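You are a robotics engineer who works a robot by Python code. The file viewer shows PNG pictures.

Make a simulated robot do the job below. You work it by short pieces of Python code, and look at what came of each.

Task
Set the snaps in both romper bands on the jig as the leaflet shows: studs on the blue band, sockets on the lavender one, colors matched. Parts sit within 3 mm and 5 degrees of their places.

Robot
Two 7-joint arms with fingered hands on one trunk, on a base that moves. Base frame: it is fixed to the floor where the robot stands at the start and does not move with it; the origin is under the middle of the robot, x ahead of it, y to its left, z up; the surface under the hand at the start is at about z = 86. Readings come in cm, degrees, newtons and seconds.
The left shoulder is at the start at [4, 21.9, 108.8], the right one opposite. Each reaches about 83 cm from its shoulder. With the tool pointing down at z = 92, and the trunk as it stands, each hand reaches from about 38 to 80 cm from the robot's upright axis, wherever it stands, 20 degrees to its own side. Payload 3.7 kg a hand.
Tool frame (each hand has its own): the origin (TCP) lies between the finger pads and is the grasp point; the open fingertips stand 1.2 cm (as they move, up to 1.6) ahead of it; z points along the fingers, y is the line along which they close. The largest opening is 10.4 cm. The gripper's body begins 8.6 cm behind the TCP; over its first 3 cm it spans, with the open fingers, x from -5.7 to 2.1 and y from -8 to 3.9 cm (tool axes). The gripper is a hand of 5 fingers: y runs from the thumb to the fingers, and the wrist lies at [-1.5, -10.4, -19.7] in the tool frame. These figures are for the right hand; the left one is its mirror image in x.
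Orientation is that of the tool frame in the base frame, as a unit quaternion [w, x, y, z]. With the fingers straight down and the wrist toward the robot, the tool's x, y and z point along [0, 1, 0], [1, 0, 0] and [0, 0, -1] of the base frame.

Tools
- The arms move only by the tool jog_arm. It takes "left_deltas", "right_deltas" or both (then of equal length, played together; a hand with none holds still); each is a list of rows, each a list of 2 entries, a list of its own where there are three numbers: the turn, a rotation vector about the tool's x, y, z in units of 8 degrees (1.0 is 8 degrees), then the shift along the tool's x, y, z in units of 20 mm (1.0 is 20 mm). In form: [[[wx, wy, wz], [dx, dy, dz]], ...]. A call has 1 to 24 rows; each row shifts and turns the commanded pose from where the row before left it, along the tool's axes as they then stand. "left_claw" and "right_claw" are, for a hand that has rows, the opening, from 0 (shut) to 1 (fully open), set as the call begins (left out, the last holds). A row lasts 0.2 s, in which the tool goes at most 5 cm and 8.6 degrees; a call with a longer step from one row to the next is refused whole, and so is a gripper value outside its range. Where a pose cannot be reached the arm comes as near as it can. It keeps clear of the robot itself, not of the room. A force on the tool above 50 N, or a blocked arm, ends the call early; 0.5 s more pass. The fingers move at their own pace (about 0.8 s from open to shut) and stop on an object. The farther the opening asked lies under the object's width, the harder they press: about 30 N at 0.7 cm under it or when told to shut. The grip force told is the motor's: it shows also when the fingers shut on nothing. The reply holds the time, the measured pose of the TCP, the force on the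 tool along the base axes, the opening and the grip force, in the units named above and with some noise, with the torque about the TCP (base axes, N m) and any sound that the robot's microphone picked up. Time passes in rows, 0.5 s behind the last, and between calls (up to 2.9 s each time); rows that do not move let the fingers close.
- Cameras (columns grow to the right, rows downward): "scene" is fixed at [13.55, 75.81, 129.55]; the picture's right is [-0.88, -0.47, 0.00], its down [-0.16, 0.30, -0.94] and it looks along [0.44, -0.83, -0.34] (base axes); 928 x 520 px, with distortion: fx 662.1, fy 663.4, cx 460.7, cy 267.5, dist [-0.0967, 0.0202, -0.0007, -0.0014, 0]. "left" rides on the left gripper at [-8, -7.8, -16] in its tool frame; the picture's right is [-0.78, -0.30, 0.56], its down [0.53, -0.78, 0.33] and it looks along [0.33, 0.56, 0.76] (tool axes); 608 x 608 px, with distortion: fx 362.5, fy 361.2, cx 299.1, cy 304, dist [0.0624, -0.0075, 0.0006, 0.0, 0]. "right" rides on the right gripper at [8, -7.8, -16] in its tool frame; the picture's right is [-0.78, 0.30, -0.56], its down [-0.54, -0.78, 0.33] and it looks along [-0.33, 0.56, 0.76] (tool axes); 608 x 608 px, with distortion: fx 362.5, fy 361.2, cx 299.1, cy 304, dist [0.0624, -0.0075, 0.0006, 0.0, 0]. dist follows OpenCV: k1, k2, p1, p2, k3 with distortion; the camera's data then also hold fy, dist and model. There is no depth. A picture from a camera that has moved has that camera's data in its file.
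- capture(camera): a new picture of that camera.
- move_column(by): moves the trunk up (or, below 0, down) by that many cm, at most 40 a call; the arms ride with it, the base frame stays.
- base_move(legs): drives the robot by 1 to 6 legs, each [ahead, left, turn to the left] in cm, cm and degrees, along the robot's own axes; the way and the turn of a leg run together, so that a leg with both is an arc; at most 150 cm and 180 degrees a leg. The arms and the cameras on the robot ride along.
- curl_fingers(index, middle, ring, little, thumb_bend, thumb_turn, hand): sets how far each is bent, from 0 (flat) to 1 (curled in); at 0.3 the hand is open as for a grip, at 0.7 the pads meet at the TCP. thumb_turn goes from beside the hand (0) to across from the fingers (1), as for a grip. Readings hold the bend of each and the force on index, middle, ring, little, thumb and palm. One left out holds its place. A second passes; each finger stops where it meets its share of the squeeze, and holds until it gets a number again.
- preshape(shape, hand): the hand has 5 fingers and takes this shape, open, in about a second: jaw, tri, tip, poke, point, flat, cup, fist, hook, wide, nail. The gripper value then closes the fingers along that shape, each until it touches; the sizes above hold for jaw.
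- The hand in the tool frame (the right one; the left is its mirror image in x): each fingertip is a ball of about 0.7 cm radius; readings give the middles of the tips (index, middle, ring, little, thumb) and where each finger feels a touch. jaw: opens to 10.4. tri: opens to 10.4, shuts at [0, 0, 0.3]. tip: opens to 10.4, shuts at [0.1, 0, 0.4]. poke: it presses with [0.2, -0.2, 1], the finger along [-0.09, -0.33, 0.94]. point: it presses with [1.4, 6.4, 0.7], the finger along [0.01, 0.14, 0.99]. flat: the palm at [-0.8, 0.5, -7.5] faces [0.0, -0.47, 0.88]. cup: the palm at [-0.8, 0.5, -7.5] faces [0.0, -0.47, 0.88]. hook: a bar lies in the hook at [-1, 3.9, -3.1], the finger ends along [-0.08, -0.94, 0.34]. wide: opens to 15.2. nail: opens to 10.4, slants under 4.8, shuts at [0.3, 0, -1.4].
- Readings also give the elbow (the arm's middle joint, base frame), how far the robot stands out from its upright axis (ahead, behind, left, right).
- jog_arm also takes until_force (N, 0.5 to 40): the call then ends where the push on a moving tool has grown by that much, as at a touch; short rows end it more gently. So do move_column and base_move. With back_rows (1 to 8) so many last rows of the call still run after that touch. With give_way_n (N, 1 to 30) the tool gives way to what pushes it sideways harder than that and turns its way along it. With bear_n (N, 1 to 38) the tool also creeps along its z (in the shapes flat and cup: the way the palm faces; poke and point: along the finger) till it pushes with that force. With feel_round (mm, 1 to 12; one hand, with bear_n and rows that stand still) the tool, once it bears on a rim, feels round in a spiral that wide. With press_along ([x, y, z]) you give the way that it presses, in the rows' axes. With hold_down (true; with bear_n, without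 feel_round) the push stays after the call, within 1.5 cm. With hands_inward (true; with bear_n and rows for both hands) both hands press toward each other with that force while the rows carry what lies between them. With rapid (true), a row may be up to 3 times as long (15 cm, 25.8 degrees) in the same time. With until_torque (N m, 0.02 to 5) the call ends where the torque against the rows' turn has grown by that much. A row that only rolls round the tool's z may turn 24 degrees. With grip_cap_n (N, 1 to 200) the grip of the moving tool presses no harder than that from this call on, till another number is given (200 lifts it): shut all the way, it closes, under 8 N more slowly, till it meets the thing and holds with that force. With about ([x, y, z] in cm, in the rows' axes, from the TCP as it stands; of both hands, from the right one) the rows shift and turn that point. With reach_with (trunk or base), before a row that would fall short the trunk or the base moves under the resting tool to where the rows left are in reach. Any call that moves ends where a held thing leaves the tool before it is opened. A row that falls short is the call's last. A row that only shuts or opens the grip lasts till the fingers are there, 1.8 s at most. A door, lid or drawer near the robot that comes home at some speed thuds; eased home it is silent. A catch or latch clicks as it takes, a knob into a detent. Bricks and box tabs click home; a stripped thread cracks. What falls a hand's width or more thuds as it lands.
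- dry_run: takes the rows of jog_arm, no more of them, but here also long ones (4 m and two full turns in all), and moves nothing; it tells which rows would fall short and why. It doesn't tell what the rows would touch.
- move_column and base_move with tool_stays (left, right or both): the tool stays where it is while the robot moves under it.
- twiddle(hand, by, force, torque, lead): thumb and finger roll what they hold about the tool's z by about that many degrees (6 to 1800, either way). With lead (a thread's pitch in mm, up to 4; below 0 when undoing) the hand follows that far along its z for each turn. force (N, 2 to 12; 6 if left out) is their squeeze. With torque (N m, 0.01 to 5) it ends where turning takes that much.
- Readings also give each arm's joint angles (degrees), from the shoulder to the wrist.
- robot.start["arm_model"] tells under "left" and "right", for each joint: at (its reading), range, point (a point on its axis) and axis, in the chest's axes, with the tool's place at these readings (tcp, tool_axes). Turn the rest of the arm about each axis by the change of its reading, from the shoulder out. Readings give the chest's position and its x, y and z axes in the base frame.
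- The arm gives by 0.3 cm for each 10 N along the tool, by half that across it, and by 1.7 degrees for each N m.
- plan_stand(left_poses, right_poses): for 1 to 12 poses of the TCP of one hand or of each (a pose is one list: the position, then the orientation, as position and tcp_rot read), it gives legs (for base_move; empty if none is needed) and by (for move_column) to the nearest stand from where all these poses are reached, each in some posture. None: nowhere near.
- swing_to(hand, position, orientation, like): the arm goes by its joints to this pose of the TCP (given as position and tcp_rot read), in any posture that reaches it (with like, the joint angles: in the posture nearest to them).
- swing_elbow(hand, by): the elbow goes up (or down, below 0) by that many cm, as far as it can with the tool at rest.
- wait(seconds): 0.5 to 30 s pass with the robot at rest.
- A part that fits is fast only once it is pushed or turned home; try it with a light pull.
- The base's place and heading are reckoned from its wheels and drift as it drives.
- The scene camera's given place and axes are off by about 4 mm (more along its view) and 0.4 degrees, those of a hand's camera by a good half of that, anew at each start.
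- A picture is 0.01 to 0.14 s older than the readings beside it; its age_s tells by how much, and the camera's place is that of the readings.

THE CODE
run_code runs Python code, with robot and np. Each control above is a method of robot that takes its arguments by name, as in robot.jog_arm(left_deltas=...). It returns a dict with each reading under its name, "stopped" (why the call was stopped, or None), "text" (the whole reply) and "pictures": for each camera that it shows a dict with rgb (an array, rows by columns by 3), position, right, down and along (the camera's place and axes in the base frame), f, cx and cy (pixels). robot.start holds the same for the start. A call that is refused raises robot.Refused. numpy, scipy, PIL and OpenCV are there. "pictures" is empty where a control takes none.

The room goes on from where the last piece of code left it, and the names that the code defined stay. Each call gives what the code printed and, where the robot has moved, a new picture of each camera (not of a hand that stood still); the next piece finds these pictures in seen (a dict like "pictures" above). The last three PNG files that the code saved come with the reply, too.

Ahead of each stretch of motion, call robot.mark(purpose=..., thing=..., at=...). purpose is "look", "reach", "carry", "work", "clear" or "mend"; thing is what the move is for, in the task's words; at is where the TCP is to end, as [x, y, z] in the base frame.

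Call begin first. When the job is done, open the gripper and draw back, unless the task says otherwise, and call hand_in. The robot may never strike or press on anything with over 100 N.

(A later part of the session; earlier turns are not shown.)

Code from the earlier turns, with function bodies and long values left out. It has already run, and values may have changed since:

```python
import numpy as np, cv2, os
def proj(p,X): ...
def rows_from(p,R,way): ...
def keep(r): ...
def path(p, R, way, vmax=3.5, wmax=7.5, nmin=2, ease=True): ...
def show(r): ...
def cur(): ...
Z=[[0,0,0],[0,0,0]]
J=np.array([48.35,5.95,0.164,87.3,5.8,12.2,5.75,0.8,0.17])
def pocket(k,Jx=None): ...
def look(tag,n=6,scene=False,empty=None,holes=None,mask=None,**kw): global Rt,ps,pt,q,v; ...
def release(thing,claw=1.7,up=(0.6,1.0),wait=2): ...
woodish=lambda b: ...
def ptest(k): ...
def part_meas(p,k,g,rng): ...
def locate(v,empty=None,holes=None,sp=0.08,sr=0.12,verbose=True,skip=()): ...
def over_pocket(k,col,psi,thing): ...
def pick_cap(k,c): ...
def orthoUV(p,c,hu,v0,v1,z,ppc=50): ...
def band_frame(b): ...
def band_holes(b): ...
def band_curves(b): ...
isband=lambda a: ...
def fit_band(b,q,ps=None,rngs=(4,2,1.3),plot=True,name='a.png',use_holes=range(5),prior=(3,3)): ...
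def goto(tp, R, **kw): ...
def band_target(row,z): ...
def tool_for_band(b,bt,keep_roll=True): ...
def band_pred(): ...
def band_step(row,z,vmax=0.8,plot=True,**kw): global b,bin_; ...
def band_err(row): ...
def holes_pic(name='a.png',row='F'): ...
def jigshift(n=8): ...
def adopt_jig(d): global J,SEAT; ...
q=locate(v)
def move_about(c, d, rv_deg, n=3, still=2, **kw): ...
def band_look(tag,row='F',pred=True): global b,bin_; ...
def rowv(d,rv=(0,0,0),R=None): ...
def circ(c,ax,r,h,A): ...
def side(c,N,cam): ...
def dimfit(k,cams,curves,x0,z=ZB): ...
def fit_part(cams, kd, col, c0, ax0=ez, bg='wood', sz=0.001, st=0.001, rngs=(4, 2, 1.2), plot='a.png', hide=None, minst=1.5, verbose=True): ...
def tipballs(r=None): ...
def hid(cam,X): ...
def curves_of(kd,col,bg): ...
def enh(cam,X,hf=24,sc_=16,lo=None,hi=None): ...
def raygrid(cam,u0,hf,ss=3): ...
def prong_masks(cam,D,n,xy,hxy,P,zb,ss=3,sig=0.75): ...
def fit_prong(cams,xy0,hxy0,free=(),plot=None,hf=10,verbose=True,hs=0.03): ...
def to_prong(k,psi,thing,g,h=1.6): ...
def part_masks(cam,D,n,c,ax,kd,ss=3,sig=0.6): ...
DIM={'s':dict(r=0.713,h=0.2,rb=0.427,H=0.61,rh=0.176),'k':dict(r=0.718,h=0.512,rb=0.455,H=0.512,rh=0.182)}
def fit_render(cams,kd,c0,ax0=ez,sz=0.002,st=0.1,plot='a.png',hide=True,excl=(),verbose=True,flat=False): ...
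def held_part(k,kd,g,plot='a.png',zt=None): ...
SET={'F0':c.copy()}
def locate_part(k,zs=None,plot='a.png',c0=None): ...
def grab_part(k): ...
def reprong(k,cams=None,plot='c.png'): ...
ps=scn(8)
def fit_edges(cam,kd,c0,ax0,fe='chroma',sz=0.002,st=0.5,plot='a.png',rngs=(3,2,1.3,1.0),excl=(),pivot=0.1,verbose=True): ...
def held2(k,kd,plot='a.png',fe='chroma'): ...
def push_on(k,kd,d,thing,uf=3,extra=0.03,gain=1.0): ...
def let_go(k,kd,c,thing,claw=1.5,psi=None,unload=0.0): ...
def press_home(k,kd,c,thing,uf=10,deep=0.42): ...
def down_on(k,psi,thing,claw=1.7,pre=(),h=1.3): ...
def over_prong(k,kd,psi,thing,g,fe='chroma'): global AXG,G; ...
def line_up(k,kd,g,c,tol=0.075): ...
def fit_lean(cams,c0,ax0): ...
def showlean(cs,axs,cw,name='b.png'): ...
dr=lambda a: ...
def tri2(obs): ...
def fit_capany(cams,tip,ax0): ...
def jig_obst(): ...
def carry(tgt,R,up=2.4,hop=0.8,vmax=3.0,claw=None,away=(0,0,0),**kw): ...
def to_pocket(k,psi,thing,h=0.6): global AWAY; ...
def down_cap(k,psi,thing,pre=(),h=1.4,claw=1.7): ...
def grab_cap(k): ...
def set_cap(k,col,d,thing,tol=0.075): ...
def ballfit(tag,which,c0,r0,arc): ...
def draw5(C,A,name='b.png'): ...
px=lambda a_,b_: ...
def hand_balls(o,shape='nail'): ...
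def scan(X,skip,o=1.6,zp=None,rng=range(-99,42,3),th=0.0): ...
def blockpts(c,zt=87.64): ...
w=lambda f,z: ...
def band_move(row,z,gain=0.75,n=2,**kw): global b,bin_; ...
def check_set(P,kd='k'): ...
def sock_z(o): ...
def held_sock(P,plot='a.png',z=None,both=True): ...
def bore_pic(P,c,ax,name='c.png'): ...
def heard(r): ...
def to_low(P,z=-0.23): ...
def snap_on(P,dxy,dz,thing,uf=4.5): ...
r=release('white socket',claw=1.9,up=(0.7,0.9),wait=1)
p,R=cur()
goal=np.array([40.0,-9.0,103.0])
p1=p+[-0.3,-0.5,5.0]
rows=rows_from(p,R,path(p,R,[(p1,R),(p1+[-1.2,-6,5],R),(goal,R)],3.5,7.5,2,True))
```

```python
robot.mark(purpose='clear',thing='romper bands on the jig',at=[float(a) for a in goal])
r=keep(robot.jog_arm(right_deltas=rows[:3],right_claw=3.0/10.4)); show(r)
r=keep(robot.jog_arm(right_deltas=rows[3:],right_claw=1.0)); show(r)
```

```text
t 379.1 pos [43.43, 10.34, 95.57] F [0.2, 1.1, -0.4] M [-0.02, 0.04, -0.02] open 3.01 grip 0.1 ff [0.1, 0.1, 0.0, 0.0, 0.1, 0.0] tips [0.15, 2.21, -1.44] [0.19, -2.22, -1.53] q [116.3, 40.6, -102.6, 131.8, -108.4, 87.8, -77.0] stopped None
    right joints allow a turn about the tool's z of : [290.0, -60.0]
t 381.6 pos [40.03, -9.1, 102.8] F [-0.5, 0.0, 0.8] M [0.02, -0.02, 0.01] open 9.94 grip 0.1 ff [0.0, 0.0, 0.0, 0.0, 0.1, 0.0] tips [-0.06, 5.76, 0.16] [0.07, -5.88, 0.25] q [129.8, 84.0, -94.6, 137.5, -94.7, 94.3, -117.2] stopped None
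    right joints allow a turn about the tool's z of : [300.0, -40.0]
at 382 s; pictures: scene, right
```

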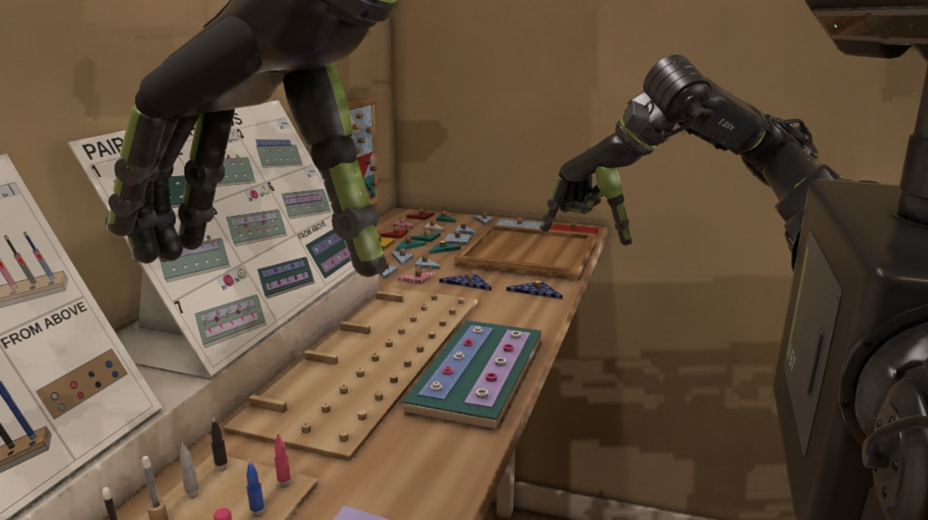

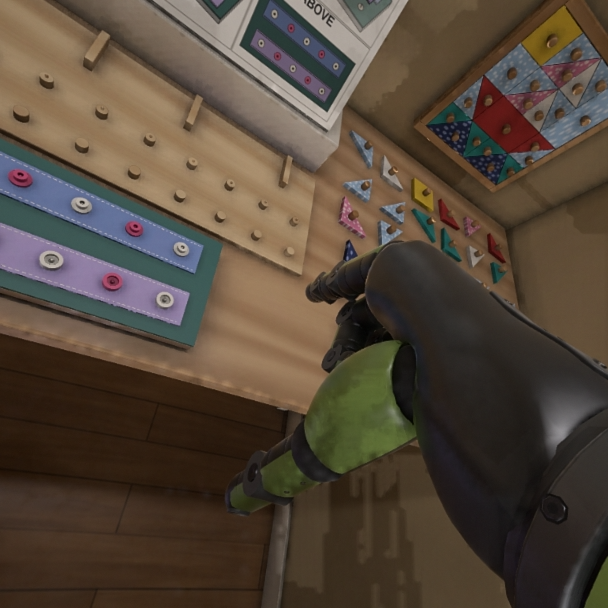

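```python
from PIL import Image
import cv2
def avg(cam,n=12):
    ims=[]
    for i in range(n):
        rr=robot.capture(camera=cam); ims.append(rr['pictures'][cam]['rgb'].astype(float))
    return np.mean(ims,0), rr['pictures'][cam]
si,sd=avg('scene'); hi,hd=avg('right')
def crop(im,x0,y0,x1,y1,s,g=1.0):
    c=np.clip(im[y0:y1,x0:x1]*g,0,255).astype(np.uint8)
    return cv2.resize(c,None,fx=s,fy=s,interpolation=cv2.INTER_CUBIC)
Image.fromarray(crop(si,395,310,555,435,8,1.3)).save('a.png')
Image.fromarray(crop(hi,0,0,380,360,3,1.4)).save('b.png')
Image.fromarray(crop(si,150,100,380,380,4,1.3)).save('c.png')
print(SET)
```

```text
{'F0': array([50.1 , 14.81, 87.63]), 'F1': array([50.84, 10.62, 87.64]), 'F2': array([51.37,  6.55, 87.63]), 'F3': array([52.01,  2.39, 87.67]), 'F4': array([52.72, -1.85, 87.61]), 'N4': array([47.13, -2.82, 87.65]), 'N3': array([46.41,  1.34, 87.64]), 'N2': array([45.7 ,  5.51, 87.6 ]), 'N1': array([44.98,  9.7 , 87.63]), 'N0': array([44.35, 13.76, 87.57])}
at 382 s; pictures: a.png, b.png, c.png
```

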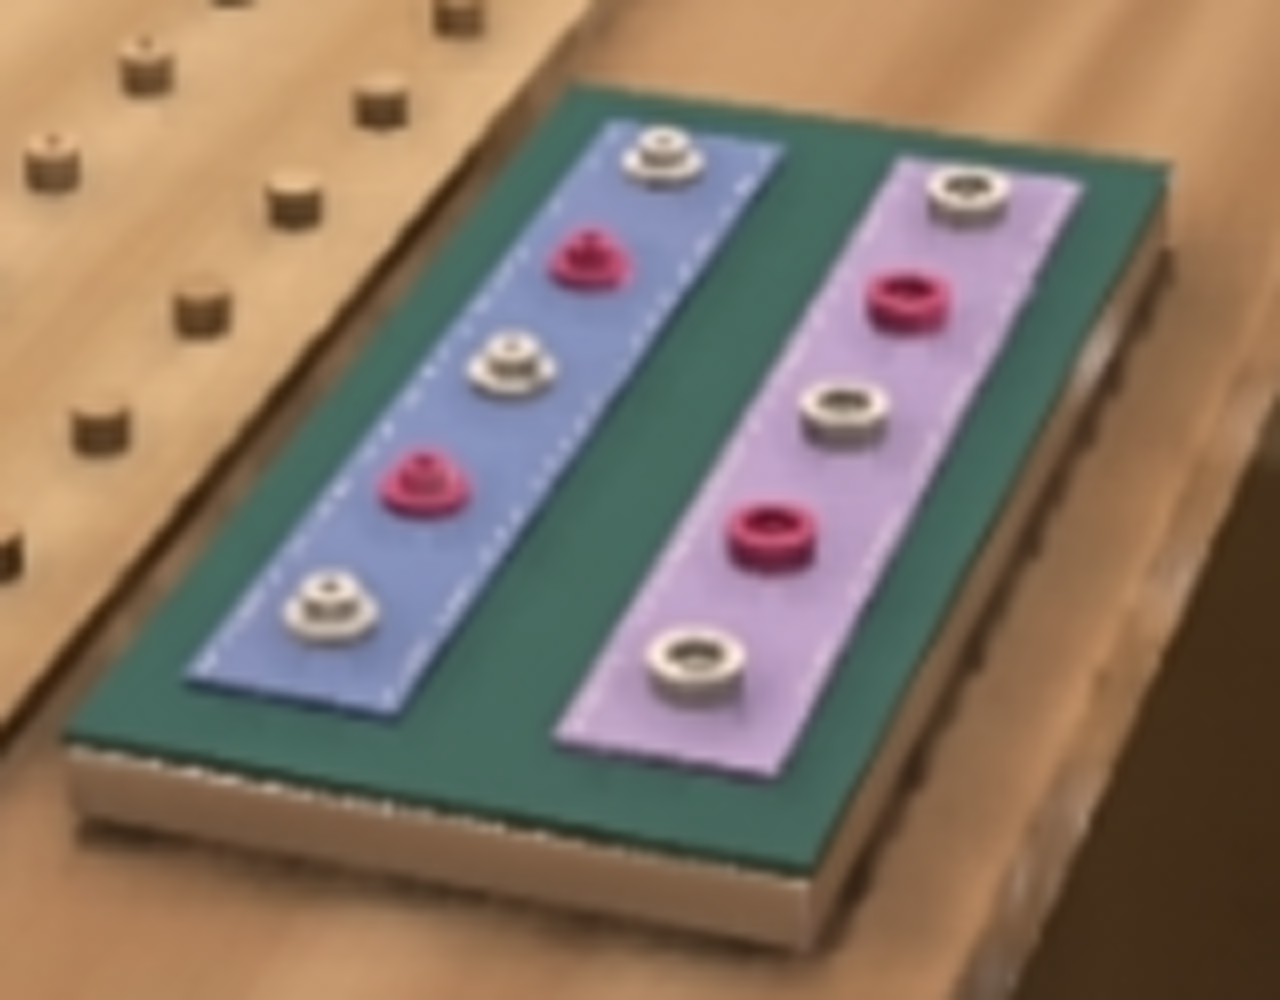

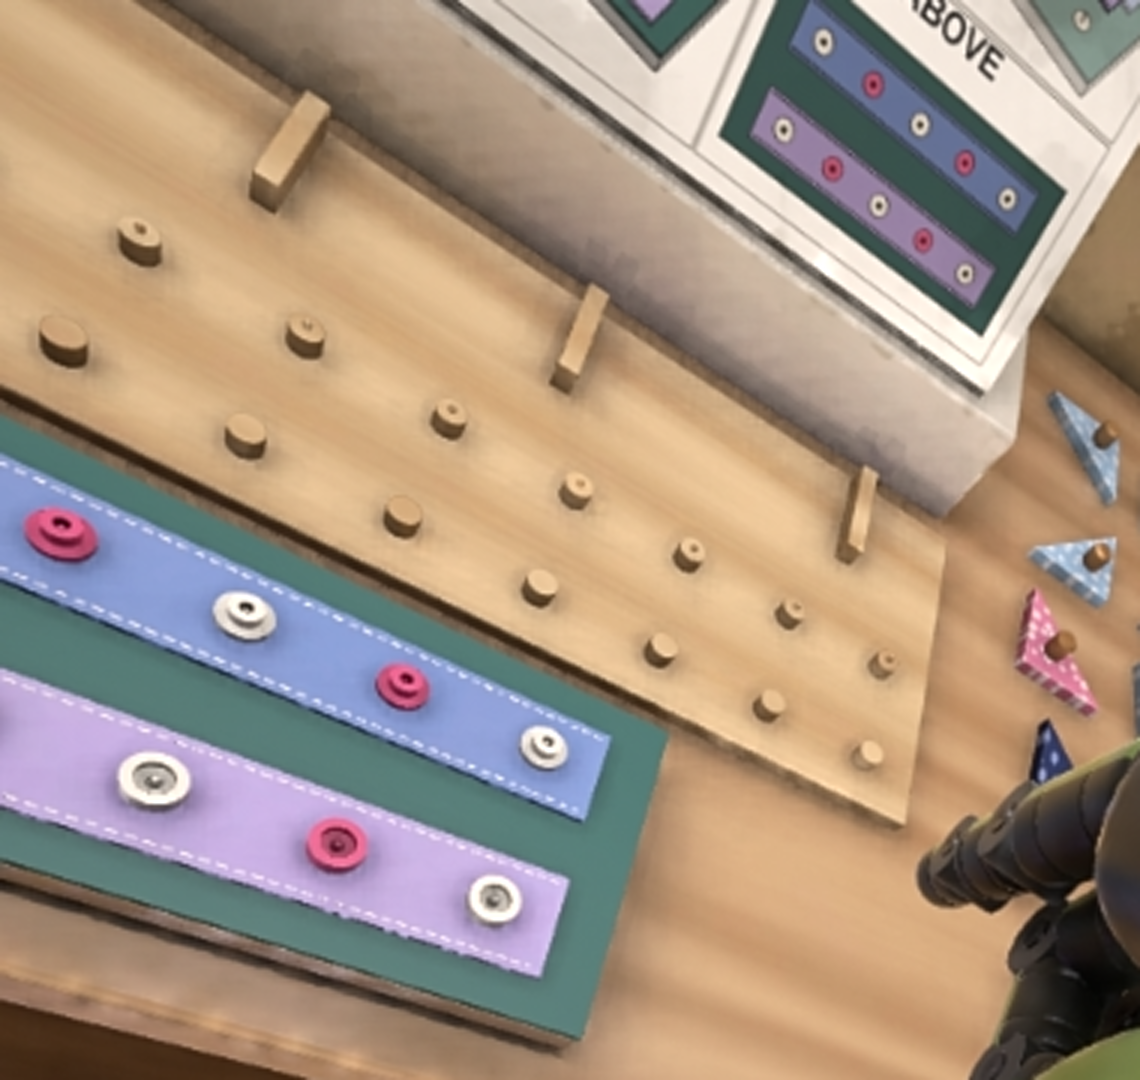

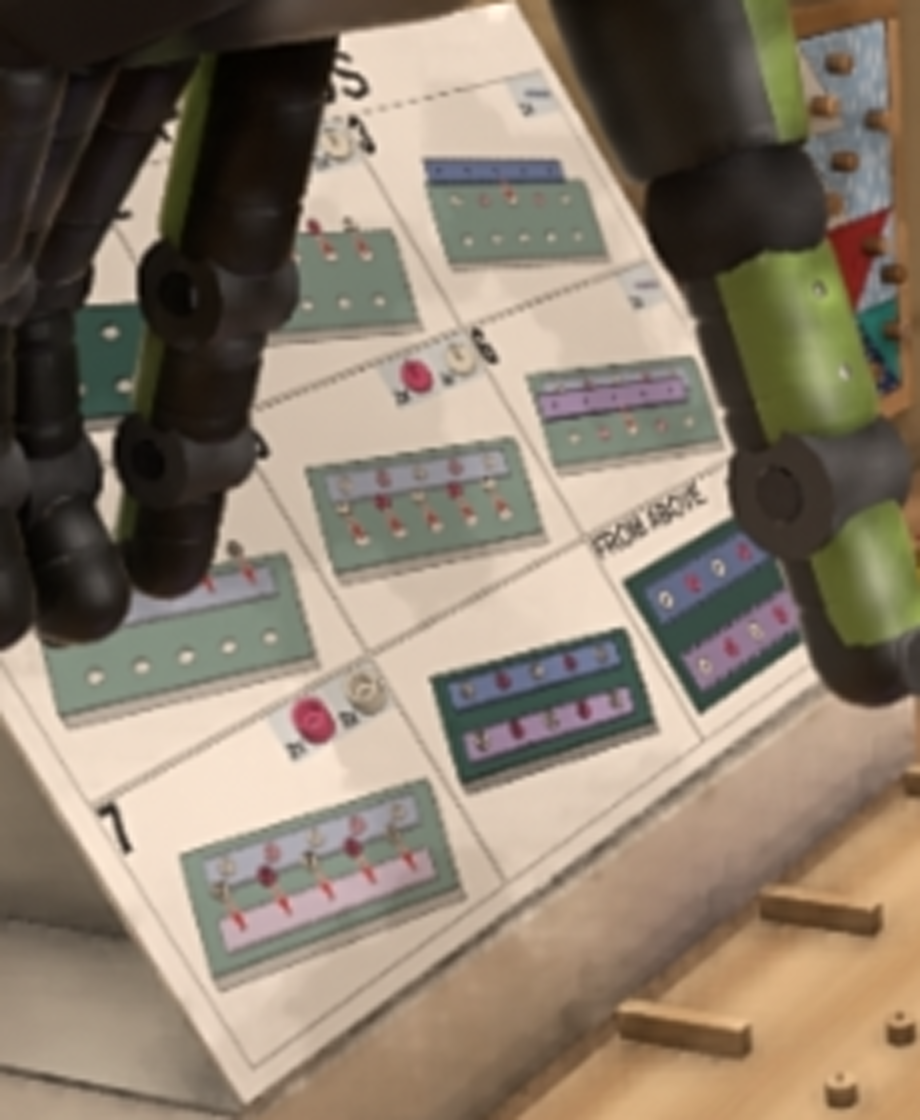

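```python
print(DIM.keys())
try:
    look('final',n=10,scene=True)
    for P in ['F0','F1','F2','F3','F4','N0','N1','N2','N3','N4']:
        kd='k' if P[0]=='N' else [k for k in DIM if k not in ('k','c')][0]
        u=proj(q,SET[P])[0]
        cams=[ps]+([q] if (25<u[0]<580 and 25<u[1]<580) else [])
        c,ax=fit_render(cams,kd,np.r_[SET[P][:2],J[3]+0.28],sz=0.1 if len(cams)>1 else 0.02,st=0.1,plot=None,hide=False,verbose=False)
        print(P,kd,len(cams),'from pocket',np.round(c-pocket(P),2),'tilt',np.round(np.degrees(ax[:2]),1))
except Exception as e:
    import traceback; traceback.print_exc()
```

```text
dict_keys(['s', 'k'])
locate n 77 0 0 rms 0.76 [-0.168, 0.036, 0.061, -0.023, -0.011, 0.042]
tool [39.919, -9.155, 102.858] yaw -2.85 tilt [0.05 0.27]
F0 s 1 from pocket [0.05 0.05 0.28] tilt [-0.8  1. ]
F1 s 1 from pocket [0.03 0.03 0.28] tilt [-1.4  2.1]
F2 s 2 from pocket [-0.06  0.1   0.31] tilt [-0.6  0. ]
F3 s 2 from pocket [-0.07  0.09  0.32] tilt [-0.2  0.1]
F4 s 2 from pocket [-0.04  0.01  0.32] tilt [-1.5  0.5]
N0 k 1 from pocket [0.01 0.04 0.28] tilt [-0.6  0.6]
N1 k 1 from pocket [0.04 0.04 0.28] tilt [-0.8  1.7]
N2 k 2 from pocket [0.   0.07 0.29] tilt [-0.7 -0.5]
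N3 k 2 from pocket [0.06 0.02 0.31] tilt [-1.9 -0.3]
N4 k 2 from pocket [ 0.09 -0.04  0.31] tilt [-1.6  0.1]
at 382 s; pictures: none, as the robot has not moved
```

Request:
hand_in()

```text
Handed in.
```

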